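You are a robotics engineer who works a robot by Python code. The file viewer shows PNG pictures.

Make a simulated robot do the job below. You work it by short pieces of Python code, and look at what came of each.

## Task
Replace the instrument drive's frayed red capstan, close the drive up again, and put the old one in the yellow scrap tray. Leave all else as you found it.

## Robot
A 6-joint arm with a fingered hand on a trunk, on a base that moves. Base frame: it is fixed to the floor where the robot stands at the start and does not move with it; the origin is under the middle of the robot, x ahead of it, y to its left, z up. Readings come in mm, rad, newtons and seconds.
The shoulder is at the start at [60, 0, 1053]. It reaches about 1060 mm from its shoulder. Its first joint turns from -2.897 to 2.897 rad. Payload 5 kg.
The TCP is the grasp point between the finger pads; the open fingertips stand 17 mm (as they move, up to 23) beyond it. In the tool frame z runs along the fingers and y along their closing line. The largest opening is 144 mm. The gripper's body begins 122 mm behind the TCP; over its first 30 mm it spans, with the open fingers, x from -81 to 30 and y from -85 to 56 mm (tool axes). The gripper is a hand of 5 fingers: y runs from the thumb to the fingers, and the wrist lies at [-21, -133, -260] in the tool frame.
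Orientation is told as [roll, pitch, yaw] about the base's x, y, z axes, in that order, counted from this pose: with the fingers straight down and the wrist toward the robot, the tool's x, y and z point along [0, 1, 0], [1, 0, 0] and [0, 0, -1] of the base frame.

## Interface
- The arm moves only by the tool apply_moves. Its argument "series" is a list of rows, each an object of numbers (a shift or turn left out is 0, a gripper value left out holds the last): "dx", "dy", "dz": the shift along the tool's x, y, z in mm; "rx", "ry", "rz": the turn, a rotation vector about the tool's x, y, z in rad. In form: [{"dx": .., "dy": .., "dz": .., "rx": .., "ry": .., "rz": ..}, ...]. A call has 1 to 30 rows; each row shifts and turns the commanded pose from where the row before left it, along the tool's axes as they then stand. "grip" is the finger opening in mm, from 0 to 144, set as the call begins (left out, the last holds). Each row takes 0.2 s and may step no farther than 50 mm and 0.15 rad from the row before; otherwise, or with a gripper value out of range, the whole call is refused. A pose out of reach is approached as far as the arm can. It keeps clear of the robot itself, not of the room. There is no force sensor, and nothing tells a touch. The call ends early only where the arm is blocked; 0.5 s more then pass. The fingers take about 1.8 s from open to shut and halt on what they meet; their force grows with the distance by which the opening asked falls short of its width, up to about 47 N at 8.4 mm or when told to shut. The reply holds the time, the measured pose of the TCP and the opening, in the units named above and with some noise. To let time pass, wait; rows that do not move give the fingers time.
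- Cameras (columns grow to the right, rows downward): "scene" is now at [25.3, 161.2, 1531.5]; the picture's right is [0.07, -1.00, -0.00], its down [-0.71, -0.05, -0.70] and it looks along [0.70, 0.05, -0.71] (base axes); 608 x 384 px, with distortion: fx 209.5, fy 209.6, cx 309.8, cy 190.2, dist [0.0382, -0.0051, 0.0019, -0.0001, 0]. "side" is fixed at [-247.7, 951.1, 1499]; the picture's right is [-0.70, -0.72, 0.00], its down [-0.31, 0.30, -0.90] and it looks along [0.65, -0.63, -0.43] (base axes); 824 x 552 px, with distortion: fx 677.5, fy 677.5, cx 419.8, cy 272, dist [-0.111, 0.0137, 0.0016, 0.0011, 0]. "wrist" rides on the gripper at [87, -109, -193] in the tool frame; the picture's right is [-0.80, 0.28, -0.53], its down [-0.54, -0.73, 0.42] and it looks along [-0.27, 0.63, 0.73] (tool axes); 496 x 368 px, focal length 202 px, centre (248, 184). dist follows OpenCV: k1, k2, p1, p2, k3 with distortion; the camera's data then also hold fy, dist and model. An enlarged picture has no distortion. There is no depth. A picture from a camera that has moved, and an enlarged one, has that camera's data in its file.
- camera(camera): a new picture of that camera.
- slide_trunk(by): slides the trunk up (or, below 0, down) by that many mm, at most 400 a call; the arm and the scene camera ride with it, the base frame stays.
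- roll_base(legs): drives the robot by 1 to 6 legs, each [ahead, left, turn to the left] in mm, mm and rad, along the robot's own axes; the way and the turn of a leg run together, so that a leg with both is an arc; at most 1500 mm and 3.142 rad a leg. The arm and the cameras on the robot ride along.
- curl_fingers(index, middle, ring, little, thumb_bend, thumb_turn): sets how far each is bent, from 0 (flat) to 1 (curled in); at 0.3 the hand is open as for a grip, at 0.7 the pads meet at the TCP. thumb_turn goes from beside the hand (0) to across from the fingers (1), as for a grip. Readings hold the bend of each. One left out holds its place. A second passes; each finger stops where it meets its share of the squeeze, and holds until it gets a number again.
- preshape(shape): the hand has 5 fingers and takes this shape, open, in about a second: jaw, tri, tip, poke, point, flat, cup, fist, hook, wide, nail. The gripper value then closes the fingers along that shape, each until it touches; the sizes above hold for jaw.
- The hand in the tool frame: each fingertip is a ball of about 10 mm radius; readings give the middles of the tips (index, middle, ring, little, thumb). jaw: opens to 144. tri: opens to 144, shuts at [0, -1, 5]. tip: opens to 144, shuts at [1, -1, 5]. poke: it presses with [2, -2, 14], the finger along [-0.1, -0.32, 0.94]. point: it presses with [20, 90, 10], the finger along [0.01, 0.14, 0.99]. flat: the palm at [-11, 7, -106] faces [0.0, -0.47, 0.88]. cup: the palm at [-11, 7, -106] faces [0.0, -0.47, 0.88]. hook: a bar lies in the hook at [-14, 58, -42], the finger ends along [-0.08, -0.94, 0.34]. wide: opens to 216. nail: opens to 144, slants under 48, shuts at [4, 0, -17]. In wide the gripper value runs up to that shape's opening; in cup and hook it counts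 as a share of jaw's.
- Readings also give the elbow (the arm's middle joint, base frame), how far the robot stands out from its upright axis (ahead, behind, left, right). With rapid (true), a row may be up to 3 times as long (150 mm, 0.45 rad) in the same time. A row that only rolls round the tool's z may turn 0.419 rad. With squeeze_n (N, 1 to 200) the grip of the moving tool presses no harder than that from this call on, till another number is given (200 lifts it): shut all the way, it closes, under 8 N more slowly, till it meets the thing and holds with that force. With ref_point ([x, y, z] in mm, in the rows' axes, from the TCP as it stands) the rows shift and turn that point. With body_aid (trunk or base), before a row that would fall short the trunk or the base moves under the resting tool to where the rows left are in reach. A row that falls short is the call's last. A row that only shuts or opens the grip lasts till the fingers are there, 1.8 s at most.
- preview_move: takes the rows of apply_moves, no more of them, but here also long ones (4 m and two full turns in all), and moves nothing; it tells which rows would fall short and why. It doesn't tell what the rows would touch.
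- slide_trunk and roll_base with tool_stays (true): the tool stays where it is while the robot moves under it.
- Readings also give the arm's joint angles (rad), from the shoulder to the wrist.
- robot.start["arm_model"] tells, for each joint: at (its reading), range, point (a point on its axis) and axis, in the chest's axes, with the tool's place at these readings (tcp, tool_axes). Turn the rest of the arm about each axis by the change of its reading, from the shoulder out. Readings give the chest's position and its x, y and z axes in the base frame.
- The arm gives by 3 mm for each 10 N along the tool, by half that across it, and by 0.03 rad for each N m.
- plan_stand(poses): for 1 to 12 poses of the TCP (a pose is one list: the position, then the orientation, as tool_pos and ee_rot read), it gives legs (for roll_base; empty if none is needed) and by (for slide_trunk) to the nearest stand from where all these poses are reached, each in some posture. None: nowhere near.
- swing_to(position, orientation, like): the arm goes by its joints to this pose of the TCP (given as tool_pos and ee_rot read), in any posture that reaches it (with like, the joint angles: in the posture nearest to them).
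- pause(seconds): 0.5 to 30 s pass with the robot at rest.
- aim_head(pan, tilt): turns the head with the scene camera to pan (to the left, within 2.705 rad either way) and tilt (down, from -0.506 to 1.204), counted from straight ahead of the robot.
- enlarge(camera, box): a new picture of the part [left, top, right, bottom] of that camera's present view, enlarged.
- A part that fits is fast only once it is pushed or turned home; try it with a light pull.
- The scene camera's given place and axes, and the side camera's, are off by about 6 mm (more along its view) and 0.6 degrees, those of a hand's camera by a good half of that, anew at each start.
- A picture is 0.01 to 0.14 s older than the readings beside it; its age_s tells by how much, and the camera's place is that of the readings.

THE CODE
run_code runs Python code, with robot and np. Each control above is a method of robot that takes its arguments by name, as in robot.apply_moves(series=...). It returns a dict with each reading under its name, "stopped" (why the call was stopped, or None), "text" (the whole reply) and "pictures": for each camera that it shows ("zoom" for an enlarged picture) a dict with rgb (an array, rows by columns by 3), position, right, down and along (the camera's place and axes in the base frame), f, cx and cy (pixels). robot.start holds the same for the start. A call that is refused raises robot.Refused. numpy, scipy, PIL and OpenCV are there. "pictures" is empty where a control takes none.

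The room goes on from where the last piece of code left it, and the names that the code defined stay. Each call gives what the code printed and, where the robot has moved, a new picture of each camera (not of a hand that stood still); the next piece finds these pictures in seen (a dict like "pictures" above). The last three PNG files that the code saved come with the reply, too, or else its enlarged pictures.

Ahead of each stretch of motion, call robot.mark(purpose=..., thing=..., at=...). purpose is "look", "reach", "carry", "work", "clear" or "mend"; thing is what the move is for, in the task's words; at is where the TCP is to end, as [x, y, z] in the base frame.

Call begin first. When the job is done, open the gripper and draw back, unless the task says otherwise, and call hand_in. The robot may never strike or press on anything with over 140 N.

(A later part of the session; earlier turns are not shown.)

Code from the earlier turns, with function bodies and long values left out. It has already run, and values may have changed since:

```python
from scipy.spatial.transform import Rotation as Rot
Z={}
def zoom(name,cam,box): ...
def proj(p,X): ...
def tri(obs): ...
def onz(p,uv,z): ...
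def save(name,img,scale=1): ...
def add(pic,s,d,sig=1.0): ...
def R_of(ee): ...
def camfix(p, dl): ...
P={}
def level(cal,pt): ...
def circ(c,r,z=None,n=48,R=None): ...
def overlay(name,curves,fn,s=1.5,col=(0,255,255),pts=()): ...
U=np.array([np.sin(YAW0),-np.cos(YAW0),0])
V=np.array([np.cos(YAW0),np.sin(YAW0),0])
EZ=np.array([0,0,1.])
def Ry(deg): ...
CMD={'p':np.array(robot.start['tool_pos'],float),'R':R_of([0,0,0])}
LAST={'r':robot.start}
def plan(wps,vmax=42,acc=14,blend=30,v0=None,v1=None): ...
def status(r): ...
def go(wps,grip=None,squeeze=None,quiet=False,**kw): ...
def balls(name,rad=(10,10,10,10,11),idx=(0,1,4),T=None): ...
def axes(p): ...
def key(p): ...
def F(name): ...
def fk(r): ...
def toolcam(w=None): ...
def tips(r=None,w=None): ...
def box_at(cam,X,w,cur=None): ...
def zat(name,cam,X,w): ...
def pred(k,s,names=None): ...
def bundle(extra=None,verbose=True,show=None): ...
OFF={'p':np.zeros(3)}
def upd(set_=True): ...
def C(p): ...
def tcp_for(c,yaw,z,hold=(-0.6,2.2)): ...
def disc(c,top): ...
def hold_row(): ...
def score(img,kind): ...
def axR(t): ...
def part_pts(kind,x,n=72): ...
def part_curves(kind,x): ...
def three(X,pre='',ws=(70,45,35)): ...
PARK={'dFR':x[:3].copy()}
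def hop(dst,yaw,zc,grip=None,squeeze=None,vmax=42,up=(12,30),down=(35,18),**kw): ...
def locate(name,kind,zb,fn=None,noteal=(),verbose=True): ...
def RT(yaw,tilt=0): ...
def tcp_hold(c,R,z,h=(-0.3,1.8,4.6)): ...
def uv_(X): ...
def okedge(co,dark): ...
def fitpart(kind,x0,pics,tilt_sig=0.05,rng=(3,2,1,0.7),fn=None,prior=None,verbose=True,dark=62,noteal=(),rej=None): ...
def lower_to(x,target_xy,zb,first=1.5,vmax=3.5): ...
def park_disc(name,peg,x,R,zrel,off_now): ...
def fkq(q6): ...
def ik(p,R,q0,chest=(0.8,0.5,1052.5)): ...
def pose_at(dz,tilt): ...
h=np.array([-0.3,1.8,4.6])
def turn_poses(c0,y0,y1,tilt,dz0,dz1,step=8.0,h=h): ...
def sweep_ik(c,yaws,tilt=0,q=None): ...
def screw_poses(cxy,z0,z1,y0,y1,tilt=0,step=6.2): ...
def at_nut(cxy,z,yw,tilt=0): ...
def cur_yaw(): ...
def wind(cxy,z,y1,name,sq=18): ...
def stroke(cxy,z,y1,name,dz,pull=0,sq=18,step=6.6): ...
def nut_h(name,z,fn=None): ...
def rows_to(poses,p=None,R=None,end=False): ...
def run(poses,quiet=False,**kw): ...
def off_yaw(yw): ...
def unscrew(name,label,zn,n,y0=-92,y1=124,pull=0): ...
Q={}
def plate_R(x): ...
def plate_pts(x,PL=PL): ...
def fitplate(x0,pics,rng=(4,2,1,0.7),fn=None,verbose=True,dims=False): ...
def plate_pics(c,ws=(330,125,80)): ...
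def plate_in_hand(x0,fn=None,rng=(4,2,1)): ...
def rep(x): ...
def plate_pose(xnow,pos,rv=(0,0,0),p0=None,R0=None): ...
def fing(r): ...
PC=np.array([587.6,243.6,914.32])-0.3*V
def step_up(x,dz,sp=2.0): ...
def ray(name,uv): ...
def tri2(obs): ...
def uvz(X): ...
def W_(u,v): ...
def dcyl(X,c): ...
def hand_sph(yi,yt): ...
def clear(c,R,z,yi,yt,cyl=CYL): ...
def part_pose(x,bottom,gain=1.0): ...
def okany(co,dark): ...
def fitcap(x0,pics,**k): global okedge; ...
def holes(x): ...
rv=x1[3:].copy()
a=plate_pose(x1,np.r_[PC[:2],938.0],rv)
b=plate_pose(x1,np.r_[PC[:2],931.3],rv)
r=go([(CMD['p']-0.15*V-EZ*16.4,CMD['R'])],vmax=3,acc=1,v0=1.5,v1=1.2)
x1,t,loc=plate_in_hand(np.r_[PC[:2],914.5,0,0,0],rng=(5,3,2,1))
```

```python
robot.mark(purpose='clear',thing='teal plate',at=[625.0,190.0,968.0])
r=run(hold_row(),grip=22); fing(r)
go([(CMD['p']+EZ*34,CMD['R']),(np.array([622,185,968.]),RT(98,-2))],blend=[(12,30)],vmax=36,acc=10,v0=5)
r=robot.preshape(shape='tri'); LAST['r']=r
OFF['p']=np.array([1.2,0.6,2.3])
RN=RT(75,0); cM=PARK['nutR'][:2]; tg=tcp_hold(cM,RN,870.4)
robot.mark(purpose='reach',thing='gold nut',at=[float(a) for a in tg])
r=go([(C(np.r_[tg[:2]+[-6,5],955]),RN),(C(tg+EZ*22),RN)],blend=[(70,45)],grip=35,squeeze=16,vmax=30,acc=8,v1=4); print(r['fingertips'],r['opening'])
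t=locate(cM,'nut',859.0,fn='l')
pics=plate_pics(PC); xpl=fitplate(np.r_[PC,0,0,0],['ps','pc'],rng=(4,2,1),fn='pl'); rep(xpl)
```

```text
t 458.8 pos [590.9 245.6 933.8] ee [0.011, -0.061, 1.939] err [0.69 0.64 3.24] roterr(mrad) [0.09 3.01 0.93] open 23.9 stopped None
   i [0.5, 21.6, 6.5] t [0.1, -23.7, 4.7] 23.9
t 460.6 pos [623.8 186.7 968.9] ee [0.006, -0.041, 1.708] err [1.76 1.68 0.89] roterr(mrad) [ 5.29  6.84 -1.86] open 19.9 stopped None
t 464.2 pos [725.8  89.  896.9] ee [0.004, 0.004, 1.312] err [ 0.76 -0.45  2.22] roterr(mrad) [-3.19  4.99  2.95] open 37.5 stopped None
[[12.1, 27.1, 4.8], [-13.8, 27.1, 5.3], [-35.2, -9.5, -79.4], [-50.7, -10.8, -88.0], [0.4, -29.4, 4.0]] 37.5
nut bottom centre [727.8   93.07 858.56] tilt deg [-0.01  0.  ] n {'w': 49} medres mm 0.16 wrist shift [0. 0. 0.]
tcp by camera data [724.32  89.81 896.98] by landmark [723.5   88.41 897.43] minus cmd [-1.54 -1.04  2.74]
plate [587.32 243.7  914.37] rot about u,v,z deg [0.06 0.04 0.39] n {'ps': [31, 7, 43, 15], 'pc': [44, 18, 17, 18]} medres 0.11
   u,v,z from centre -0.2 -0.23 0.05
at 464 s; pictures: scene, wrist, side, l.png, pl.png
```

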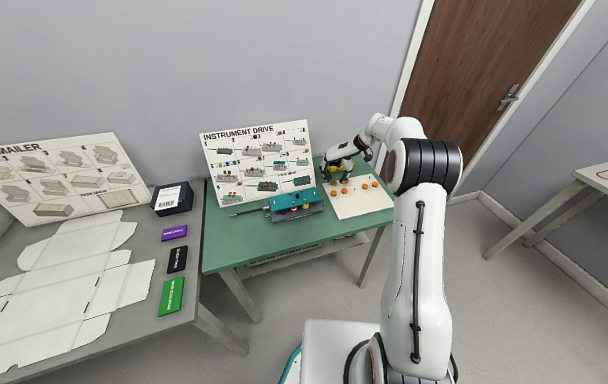

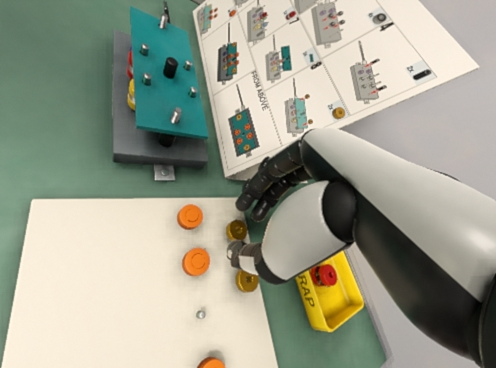

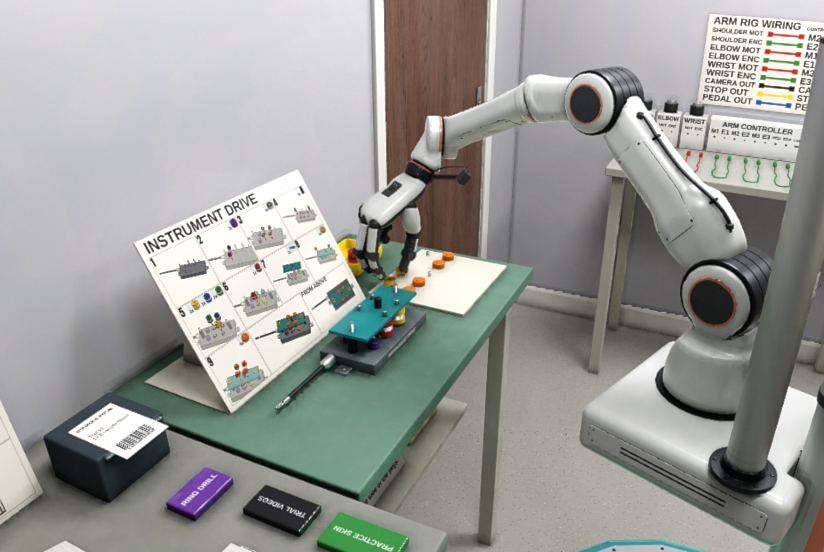

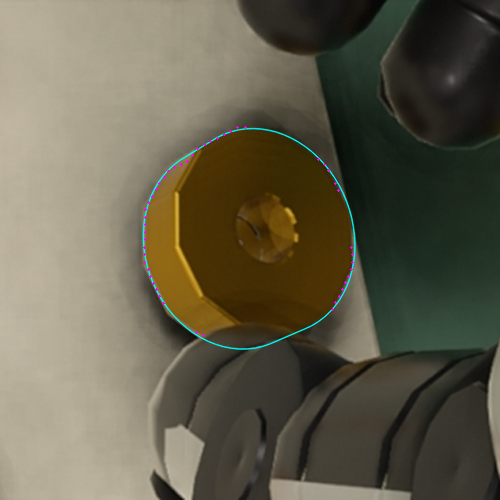

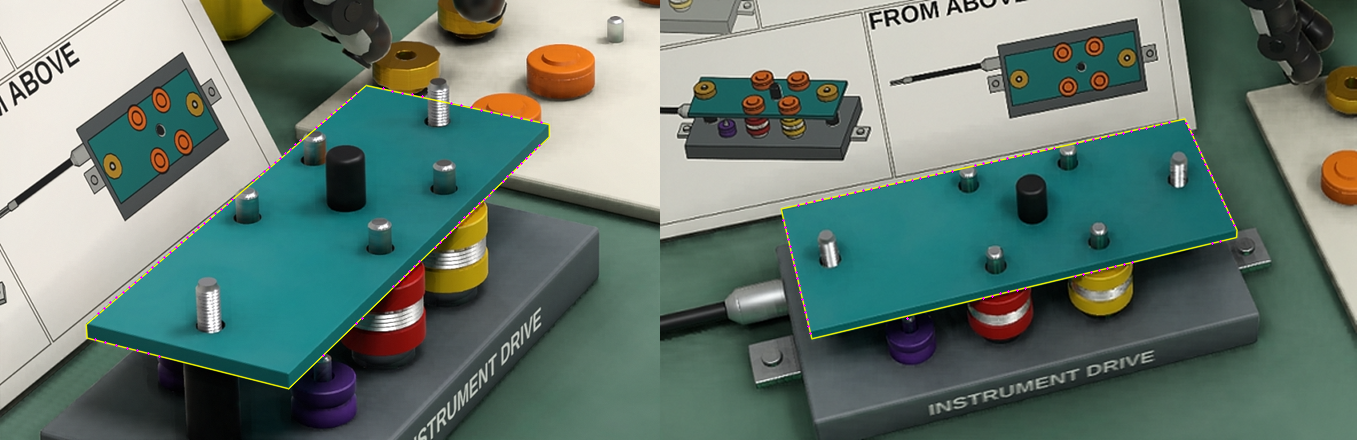

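```python
pics=three(np.r_[cM,866])
xs=fitpart('nut',np.r_[cM,859],['s','c'],tilt_sig=1e-3,fn='l')
xw=fitpart('nut',np.r_[cM,859],['w'],tilt_sig=1e-3,prior=np.array([20,20,0.05]))
p,R=toolcam(Z['w']); print(p,p-CMD['p'])
print('nut in tool',R.T@(xw[:3]-p))
T=CMD['p']+OFF['p']+np.array(LAST['r']['fingertips'])@CMD['R'].T
for k in 'sc': overlay(k,balls(k,T=T),'t'+k,s=1)
```

```text
nut bottom centre [727.26  91.67 858.73] tilt deg [0.01 0.01] n {'s': 53, 'c': 42} medres mm 0.19 wrist shift [0. 0. 0.]
nut bottom centre [727.59  92.88 858.99] tilt deg [-0.01  0.01] n {'w': 50} medres mm 0.17 wrist shift [0. 0. 0.]
[724.32  89.81 896.98] [-0.72  0.36  2.3 ]
nut in tool [-2.54  3.85 37.98]
at 464 s; pictures: l.png, ts.png, tc.png
```

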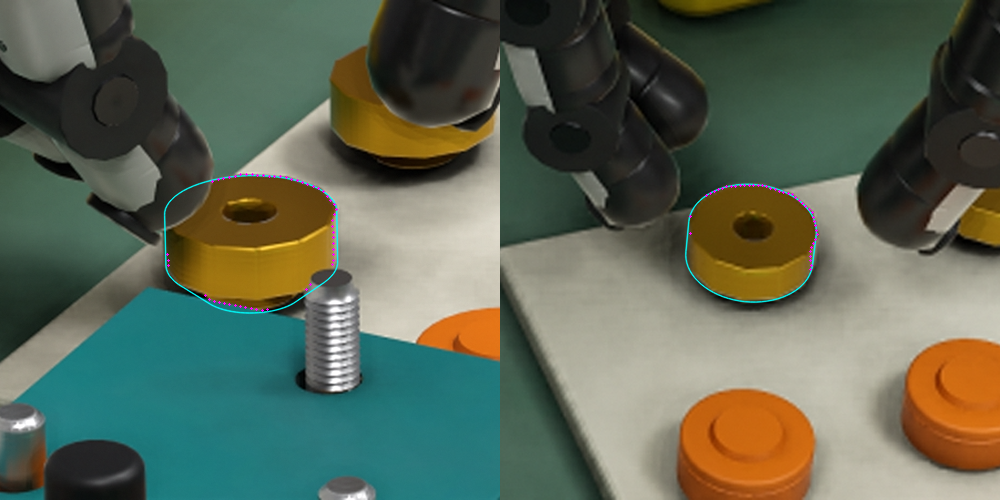

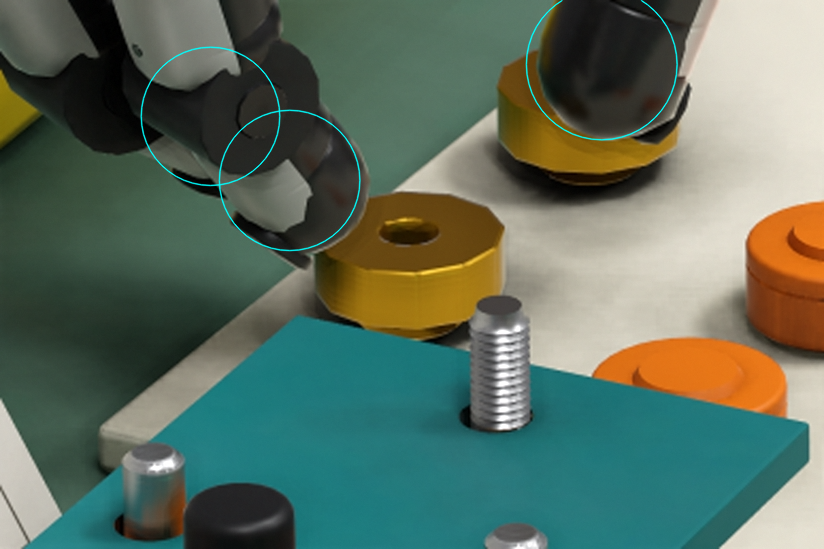

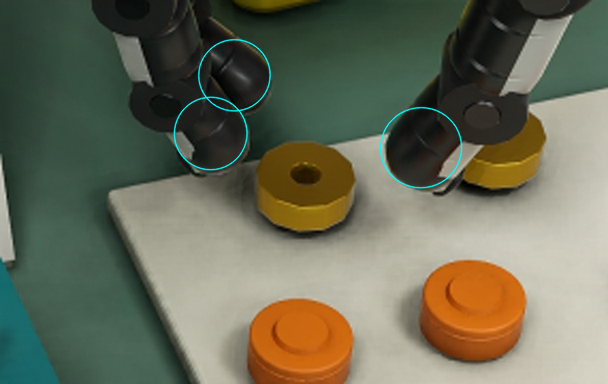

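```python
d=np.array([2.1,1.1,0])
r=go([(CMD['p']+d-EZ*6,RN),(CMD['p']+d-EZ*22.3,RN)],vmax=9,acc=4,v0=4,v1=2,blend=3)
r=run(hold_row(),grip=0,squeeze_n=14); print(r['fingertips'],r['opening'])
robot.mark(purpose='carry',thing='gold nut',at=[float(a) for a in at_nut(Q['postR'],931.5,124)[0]])
r=go([(CMD['p']+EZ*14,RN)],vmax=8,acc=3,v0=2,v1=5); print(r['fingertips'],r['opening'])
pics=three(np.r_[cM,880])
xn=fitpart('nut',np.r_[cM,873],pics,fn='l',tilt_sig=0.1)
p,R=toolcam(Z['w']); xw=fitpart('nut',xn,['w'],tilt_sig=0.01,prior=np.array([20,20,0.1])); print('in tool',R.T@(xw[:3]-p))
```

```text
t 465.7 pos [726.6  91.8 876. ] ee [0.004, 0.004, 1.312] err [-0.5   1.24  3.62] roterr(mrad) [-3.19  4.99  2.95] open 35.1 stopped None
t 467.2 pos [727.   92.1 875.8] ee [0.004, 0.006, 1.312] err [-0.1   1.54  3.42] roterr(mrad) [-5.12  5.51  2.94] open 21.4 stopped None
[[12.7, 20.3, 4.6], [-11.4, 20.3, 4.6], [-35.8, -10.3, -84.6], [-51.1, -9.8, -93.3], [0.5, -20.0, 4.4]] 21.4
t 468.5 pos [728.1  90.6 887.8] ee [0.004, 0.004, 1.312] err [1.   0.04 1.42] roterr(mrad) [-3.19  4.99  2.95] open 20.6 stopped None
[[12.0, 20.0, 5.1], [-12.7, 18.8, 4.6], [-36.4, -5.9, -93.2], [-52.3, -7.8, -100.3], [0.5, -20.0, 4.4]] 20.6
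nut bottom centre [727.89  91.88 872.05] tilt deg [-1.44  2.95] n {'w': 26, 's': 40, 'c': 25} medres mm 0.11 wrist shift [-0.12  0.02 -0.27]
nut bottom centre [727.66  91.68 872.03] tilt deg [-1.79  2.89] n {'w': 27} medres mm 0.13 wrist shift [0. 0. 0.]
in tool [-0.11  1.16 15.12]
at 468 s; pictures: scene, wrist, side, l.png
```

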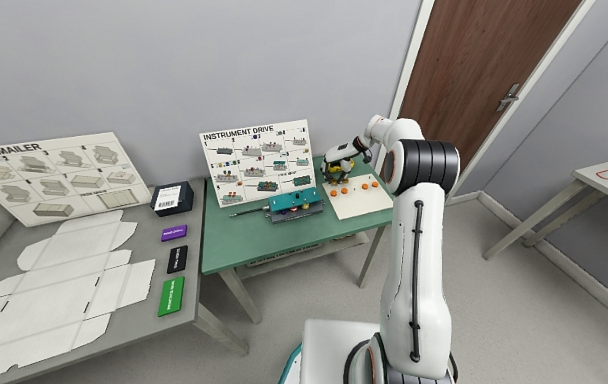

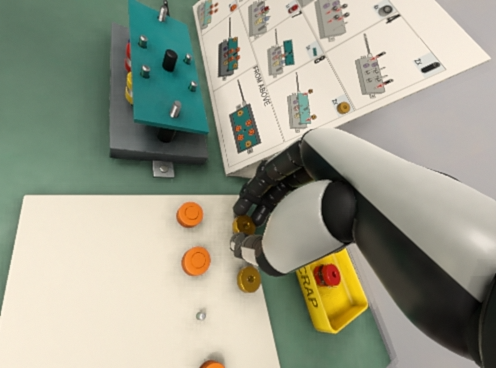

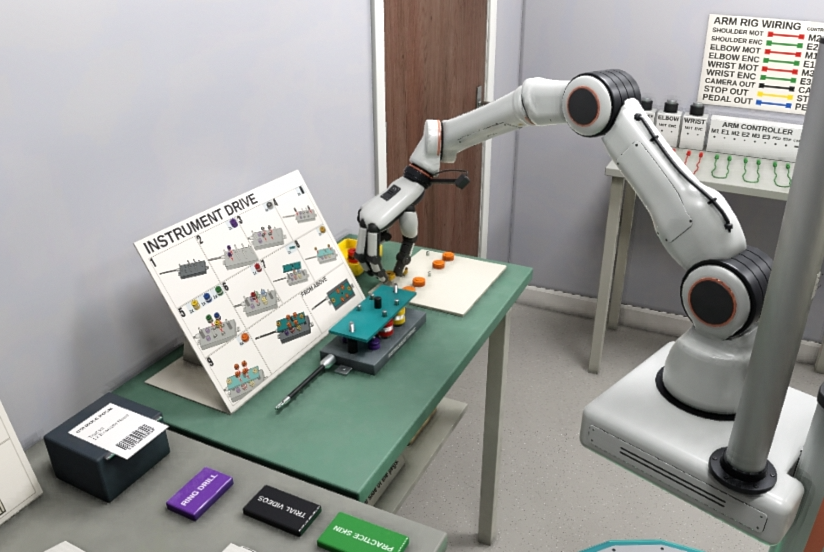

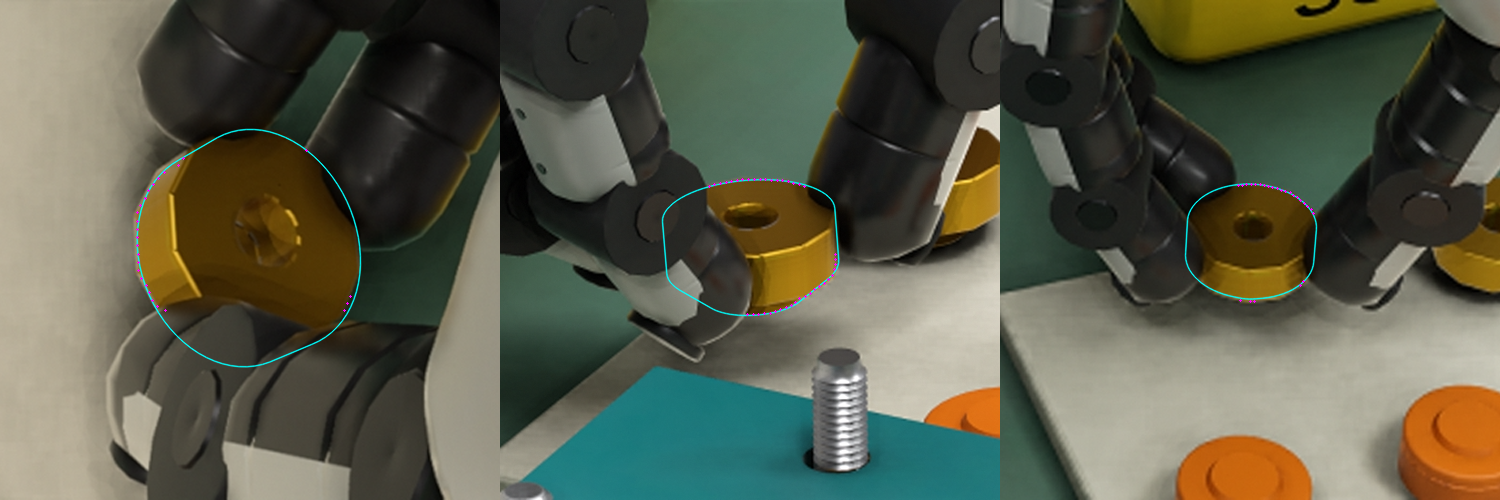

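```python
def nut_to_post(post,yaw,xn,zb=936.5,zc=968):
    hl=CMD['R'].T@(xn[:3]-CMD['p']-np.array([0.3,0.2,2.0])); print('in hand',hl)
    R=RT(yaw); end=np.r_[post[:2],zb]-R@hl-np.r_[off_yaw(yaw)[:2],2.0]
    r=go([(np.r_[CMD['p'][:2],zc],CMD['R']),(np.r_[end[:2],zc],R),(end,R)],blend=[(55,55),(35,12)],vmax=40,acc=9,v0=7,v1=3); print(r['fingertips'],r['opening'],r['joint angles'])
    pics=three(np.r_[post[:2],zb+6])
    return fitpart('nut',np.r_[post[:2],zb],pics,fn='l',tilt_sig=0.1,rng=(4,3,2,1,0.7))
xn=nut_to_post(Q['postR'],124,xn); print(Q['postR'])
```

```text
in hand [-0.18  1.21 16.33]
t 471.5 pos [611.1 176.8 952.6] ee [0.006, -0.002, 2.166] err [-0.74  1.25  1.8 ] roterr(mrad) [-2.05  6.19  1.96] open 20.3 stopped None
[[11.5, 19.5, 5.3], [-12.7, 18.8, 4.6], [-36.4, -5.9, -93.2], [-52.3, -7.8, -100.3], [0.5, -20.0, 4.4]] 20.3 [-0.12, 0.656, 0.0, 1.243, -0.054, 1.916, -2.756]
nut bottom centre [609.85 178.32 937.21] tilt deg [-1.41  2.24] n {'w': 22, 's': 12, 'c': 43} medres mm 0.11 wrist shift [ 0.55 -0.67 -0.52]
[612.21 177.81 930.98]
at 472 s; pictures: scene, wrist, side, l.png
```

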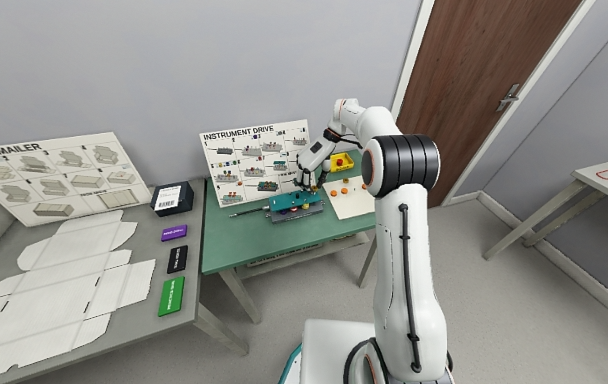

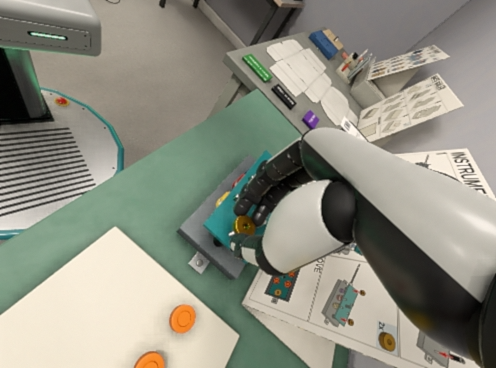

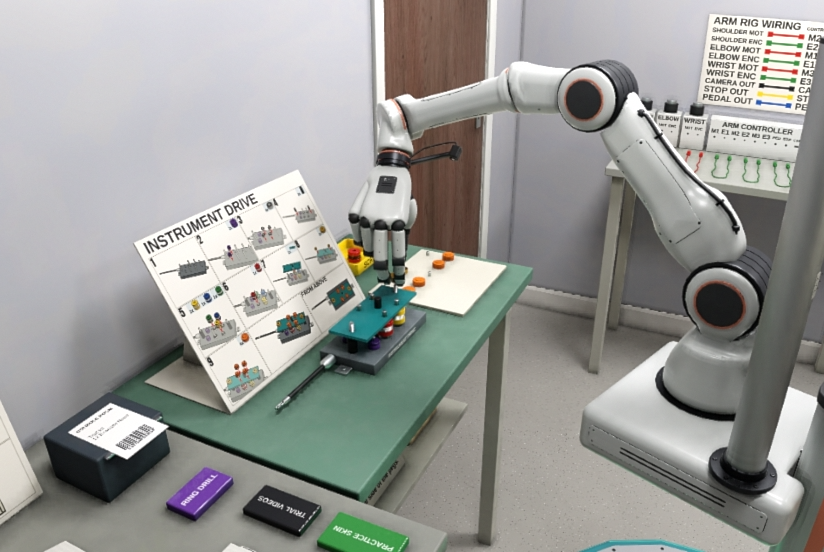

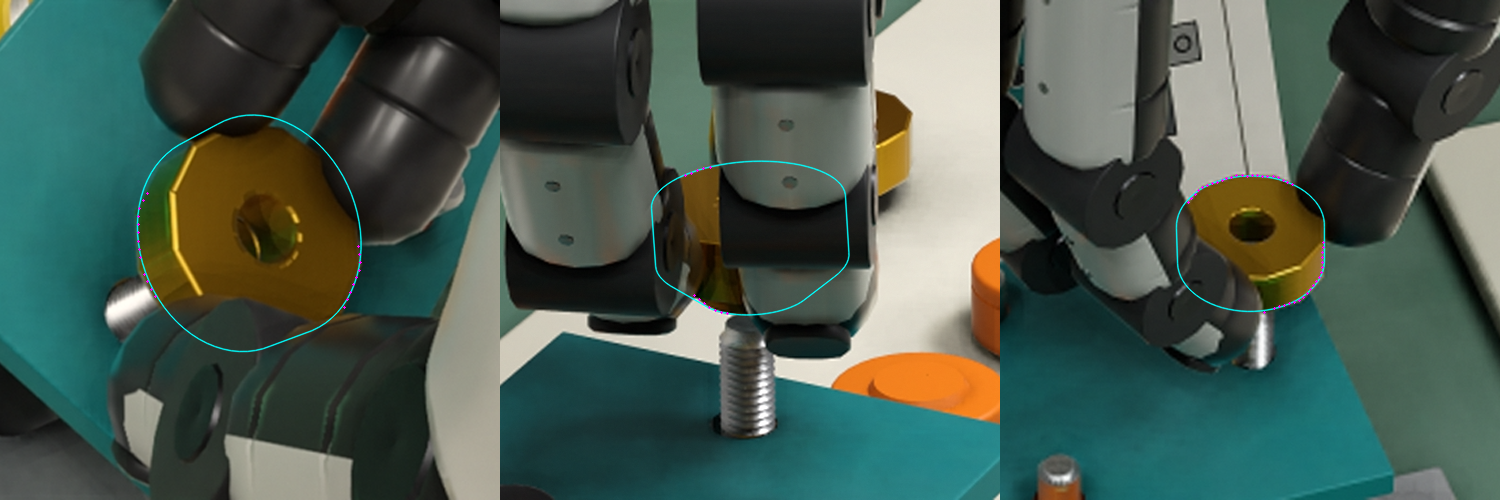

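```python
OFF['p']=np.array([-1.2,1.5,2.3])
post=Q['postR']
a=part_pose(xn,np.r_[post[:2],932.8],0.6)
r=go([a],vmax=6,acc=3,v0=3,v1=2)
pics=three(np.r_[post[:2],936])
xn=fitpart('nut',np.r_[post[:2],932.8],pics,fn='l',tilt_sig=0.04,rng=(3,2,1,0.7))
for k in 'sc': overlay(k,[np.array([np.r_[post[:2],914],np.r_[post[:2],950]]),circ(post,2.8),circ(xn[:3]+axR(xn[3:5])[:,2]*13.8,4.5)],'t'+k,s=1)
```

```text
t 472.4 pos [615.4 176.5 948.3] ee [-0.027, -0.003, 2.165] err [1.58 1.66 1.89] roterr(mrad) [2.41 3.17 0.97] open 20.3 stopped None
nut bottom centre [613.05 177.84 932.84] tilt deg [-0.22  1.05] n {'w': 23, 's': 12, 'c': 41} medres mm 0.11 wrist shift [ 0.46 -0.54 -0.43]
at 472 s; pictures: scene, wrist, side, l.png, ts.png, tc.png
```

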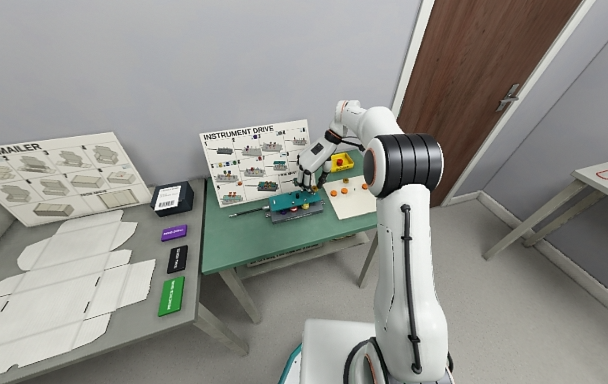

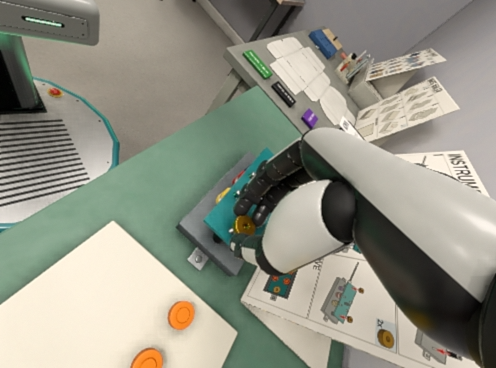

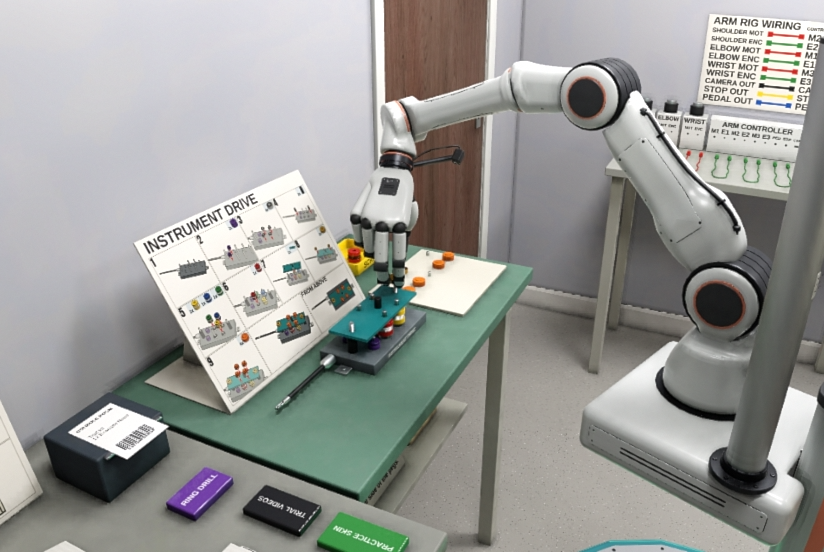

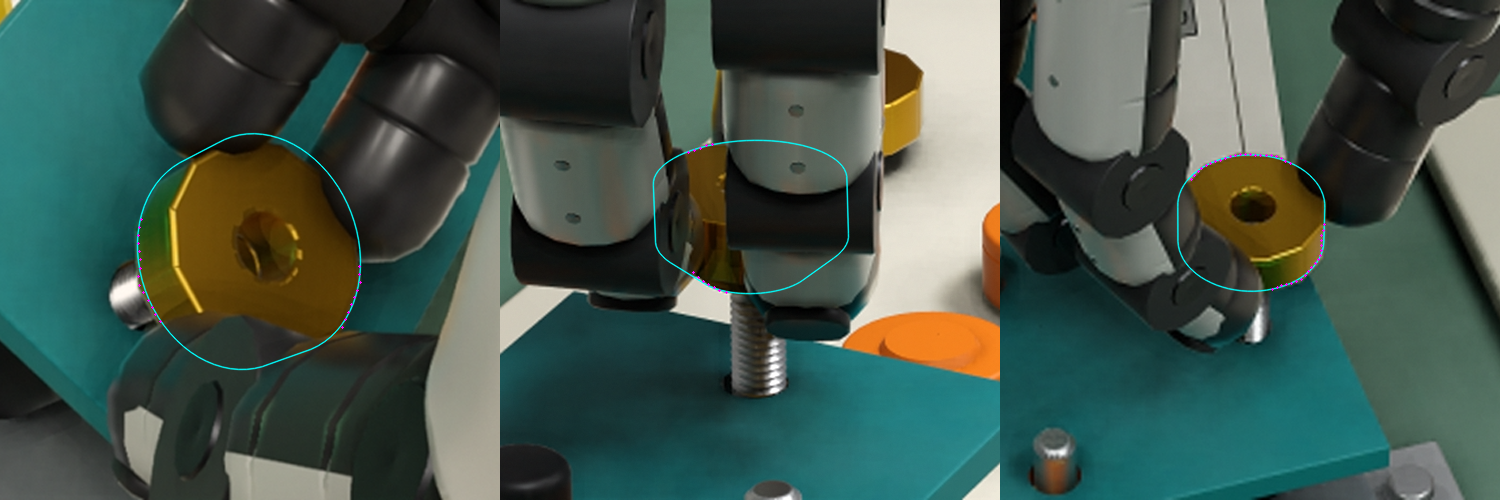

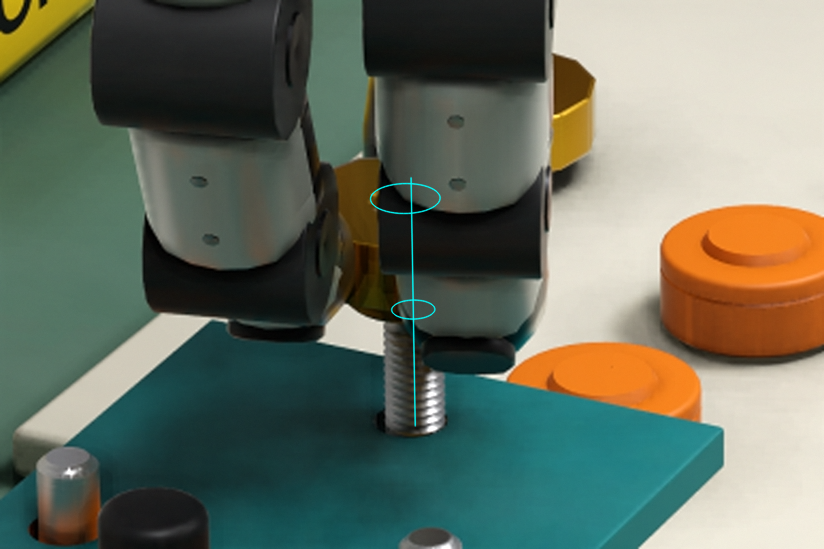

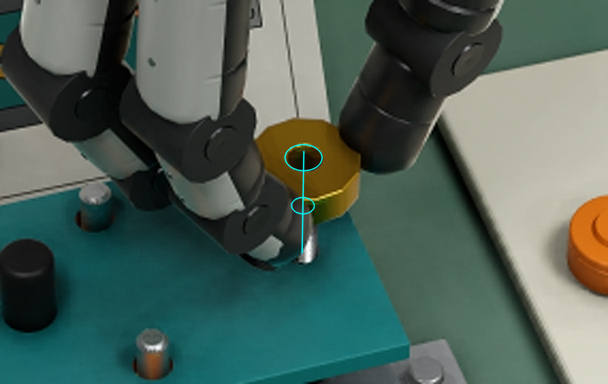

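```python
d=np.r_[(post[:2]-xn[:2])*0.6,0]
r=go([(CMD['p']+d-EZ*1.0,CMD['R']),(CMD['p']+d+EZ*(919.0-xn[2]),CMD['R'])],vmax=2.6,acc=1,v0=1.5,v1=1.5,blend=0.5); print(r['fingertips'],r['opening'])
pics=three(np.r_[post[:2],926])
xn=fitpart('nut',np.r_[post[:2],919.7],pics,fn='l',tilt_sig=0.04,rng=(3,2,1,0.7))
print('hold z by cmd',(CMD['p']+CMD['R']@h+off_yaw(124)))
```

```text
t 473.9 pos [612.8 177.  935.5] ee [-0.027, -0.003, 2.165] err [-0.52  2.15  2.91] roterr(mrad) [2.41 3.17 0.97] open 20.6 stopped None
[[12.7, 20.0, 4.7], [-12.7, 18.8, 4.6], [-36.4, -5.9, -93.2], [-52.3, -7.8, -100.3], [0.9, -20.9, 3.5]] 20.6
nut bottom centre [612.7  177.97 919.21] tilt deg [-2.51 -0.2 ] n {'w': 27, 's': 7, 'c': 37} medres mm 0.11 wrist shift [-0.01 -0.27 -0.49]
hold z by cmd [613.57 177.77 929.7 ]
at 474 s; pictures: scene, wrist, side, l.png
```

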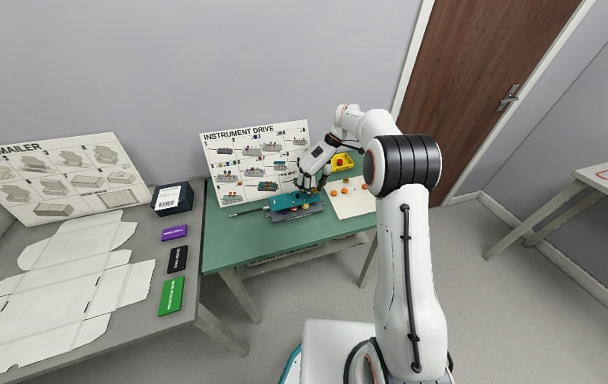

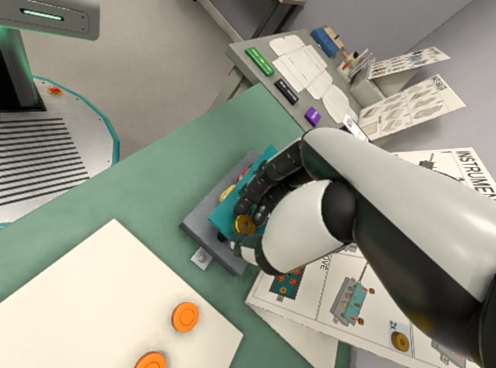

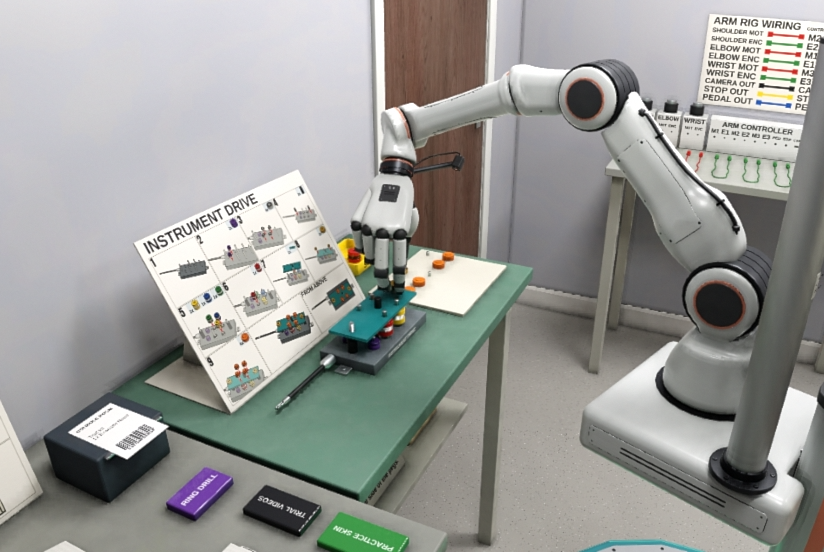

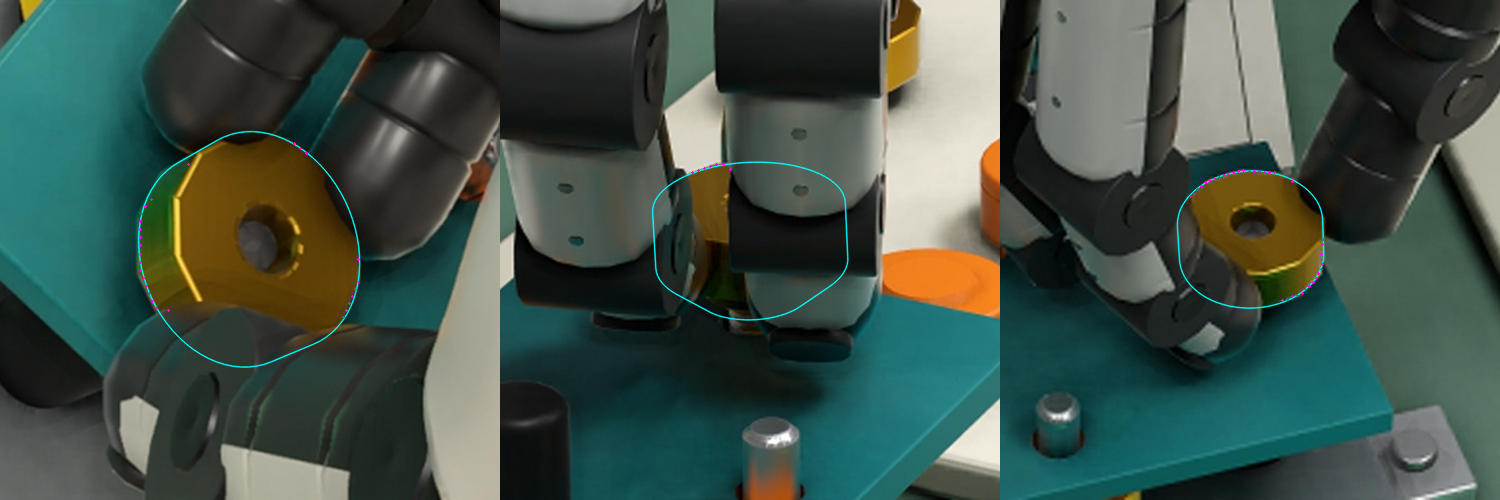

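```python
def first_stroke(cxy,z0,z1,y1,label,step=7.0):
    y0=cur_yaw(); p_,R_=at_nut(cxy,z0,y0); dp=CMD['p']-p_; dr=Rot.from_matrix(R_.T@CMD['R']).as_rotvec()
    ps=screw_poses(cxy,z0,z1,y0,y1,step=step); out=[]
    for i,(p,R) in enumerate(ps):
        w=max(0,1-(i+1)/10); out.append((p+dp*w,R@Rot.from_rotvec(dr*w).as_matrix()))
    robot.mark(purpose='work',thing=label,at=[float(a) for a in out[-1][0]])
    r=run(out); print(r['fingertips'],r['opening']); return r
ON={'nutR':0,'nutL':0}
r=first_stroke(P['nutR'],929.7,928.8,-92,'gold nut (screw on)'); ON['nutR']+=216
x=nut_h('nutR',919,fn='l')
```

```text
t 477.7 pos [610.2 178.4 935.6] ee [0.001, -0.001, 0.22] err [0.82 1.33 3.45] roterr(mrad) [ 1.22 -1.16  0.09] open 19.8 stopped None
t 481.2 pos [612.7 181.  934.4] ee [-0.003, -0.005, -1.61] err [1.82 3.3  2.65] roterr(mrad) [-4.86  2.78 -3.92] open 20.2 stopped None
[[12.5, 18.1, 5.2], [-12.2, 18.3, 4.8], [-36.4, -5.9, -93.2], [-52.3, -7.8, -100.3], [0.0, -21.0, 4.3]] 20.2
nut bottom centre [612.42 177.5  919.06] tilt deg [0.14 0.4 ] n {'w': 19, 's': 16, 'c': 7} medres mm 0.16 wrist shift [-0.03  0.54 -0.39]
at 481 s; pictures: scene, wrist, side, l.png
```

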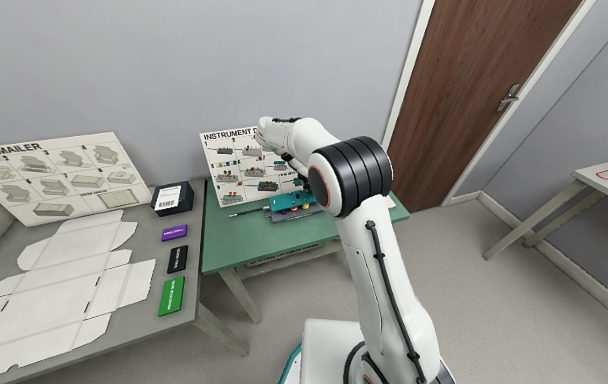

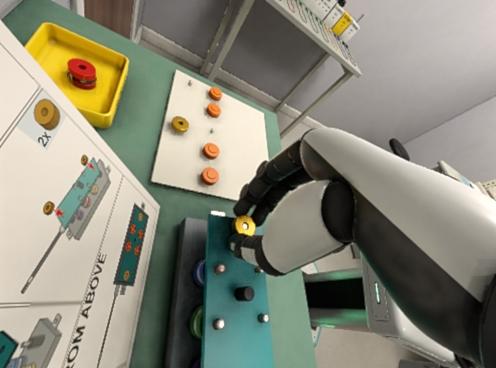

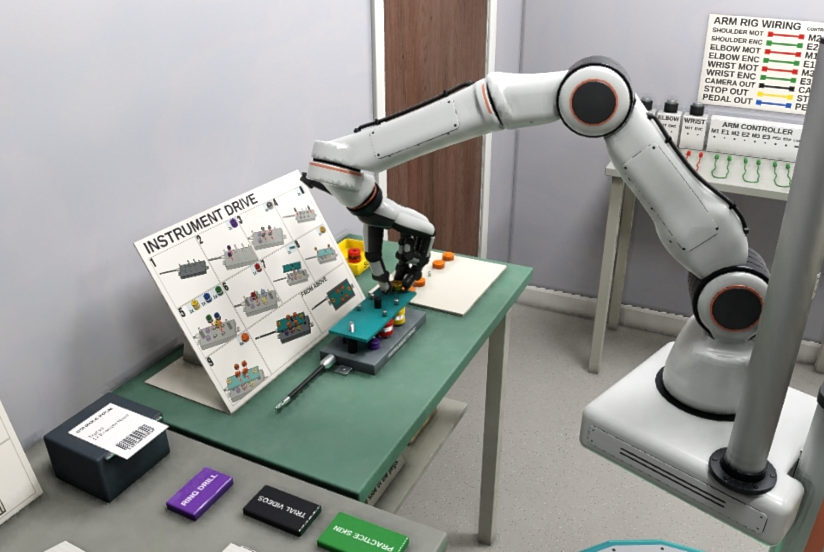

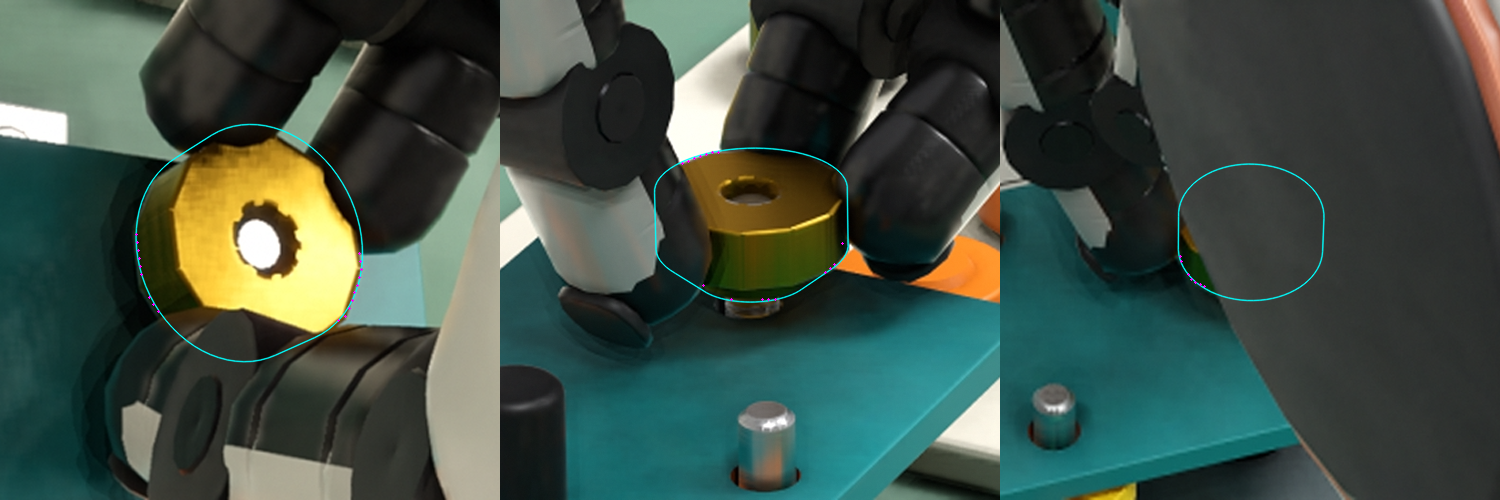

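```python
def screw_on(name,label,n,y0=124,y1=-92,z_free=919.7):
    for k in range(n):
        zn=z_free-ON[name]/360*1.25; z=max(927.0,zn+10.3); dz=(y1-y0)/360*1.25
        wind(P[name],z,y0,label)
        xo=nut_h(name,zn)
        r=stroke(P[name],z,y1,label,max(dz,927.0-z),step=7.9); ON[name]+=y0-y1
        zn=z_free-ON[name]/360*1.25
        x=nut_h(name,zn,fn='abc'[k%3]); e=r['tool_pos'][2]-CMD['p'][2]
        print('== turned',ON[name],'expected',round(zn,2),'measured',round(x[2],2),'z err',round(e,1),'open',r['opening'])
        if abs(x[2]-zn)>0.9 or not 14<r['opening']<24: print('CHECK'); return x
    return x
x=screw_on('nutR','gold nut (screw on)',2)
```

```text
t 489.5 pos [613.  176.6 934.5] ee [0.006, 0.002, 2.164] err [1.07 1.84 2.35] roterr(mrad) [-4.99  3.46  0.08] open 35.2 stopped None
nut bottom centre [612.15 178.   918.91] tilt deg [-0.22  0.26] n {'w': 47, 's': 7, 'c': 60} medres mm 0.13 wrist shift [-0.36  0.32 -0.51]
t 491.2 pos [612.6 176.7 934.3] ee [0.006, 0.001, 2.162] err [0.67 1.94 2.15] roterr(mrad) [-4.15  4.02 -1.92] open 18.7 stopped None
[[12.9, 17.5, 5.9], [-13.1, 18.9, 4.5], [-35.6, -9.2, -87.6], [-51.6, -10.0, -96.4], [0.1, -20.1, 3.5]]
t 497.6 pos [612.9 179.9 933.8] ee [0.006, -0.001, -1.609] err [2.08 2.29 2.35] roterr(mrad) [-1.2  -6.36 -2.91] open 17.8 stopped None
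[[12.9, 17.5, 5.9], [-13.3, 17.6, 4.5], [-36.4, -7.1, -93.1], [-52.5, -8.1, -99.8], [0.8, -20.7, 3.6]]
nut bottom centre [612.65 177.36 918.01] tilt deg [0.2 0.3] n {'w': 15, 's': 8, 'c': 8} medres mm 0.1 wrist shift [ 0.06  0.57 -0.43]
== turned 432 expected 918.2 measured 918.01 z err 2.4 open 17.8
t 506.0 pos [612.6 176.3 934. ] ee [-0.001, 0.003, 2.162] err [0.63 1.49 2.55] roterr(mrad) [-1.91 -2.91 -1.91] open 35.5 stopped None
nut bottom centre [612.2  178.03 918.14] tilt deg [-0.24  0.28] n {'w': 39, 's': 9, 'c': 62} medres mm 0.11 wrist shift [0.31 0.58 0.19]
t 507.7 pos [611.7 177.3 932.5] ee [0.001, 0.0, 2.16] err [-0.27  2.49  1.05] roterr(mrad) [-0.53  0.43 -3.91] open 19.9 stopped None
[[13.5, 16.8, 5.6], [-13.3, 19.4, 5.9], [-34.9, -8.5, -87.8], [-51.5, -9.8, -97.1], [1.2, -20.7, 2.7]]
t 514.3 pos [613.6 178.5 932.4] ee [0.004, -0.002, -1.612] err [2.79 0.82 1.75] roterr(mrad) [-2.13 -4.32 -5.91] open 17.9 stopped None
[[12.8, 16.1, 6.0], [-13.0, 18.3, 6.3], [-35.6, -6.8, -93.1], [-52.3, -8.1, -100.0], [0.2, -21.6, 4.2]]
nut bottom centre [612.43 177.21 917.36] tilt deg [0.16 0.13] n {'w': 20, 's': 6, 'c': 9} medres mm 0.13 wrist shift [-0.18  0.02 -0.12]
== turned 648 expected 917.45 measured 917.36 z err 1.8 open 17.9
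at 514 s; pictures: scene, wrist, side, a.png, b.png
```

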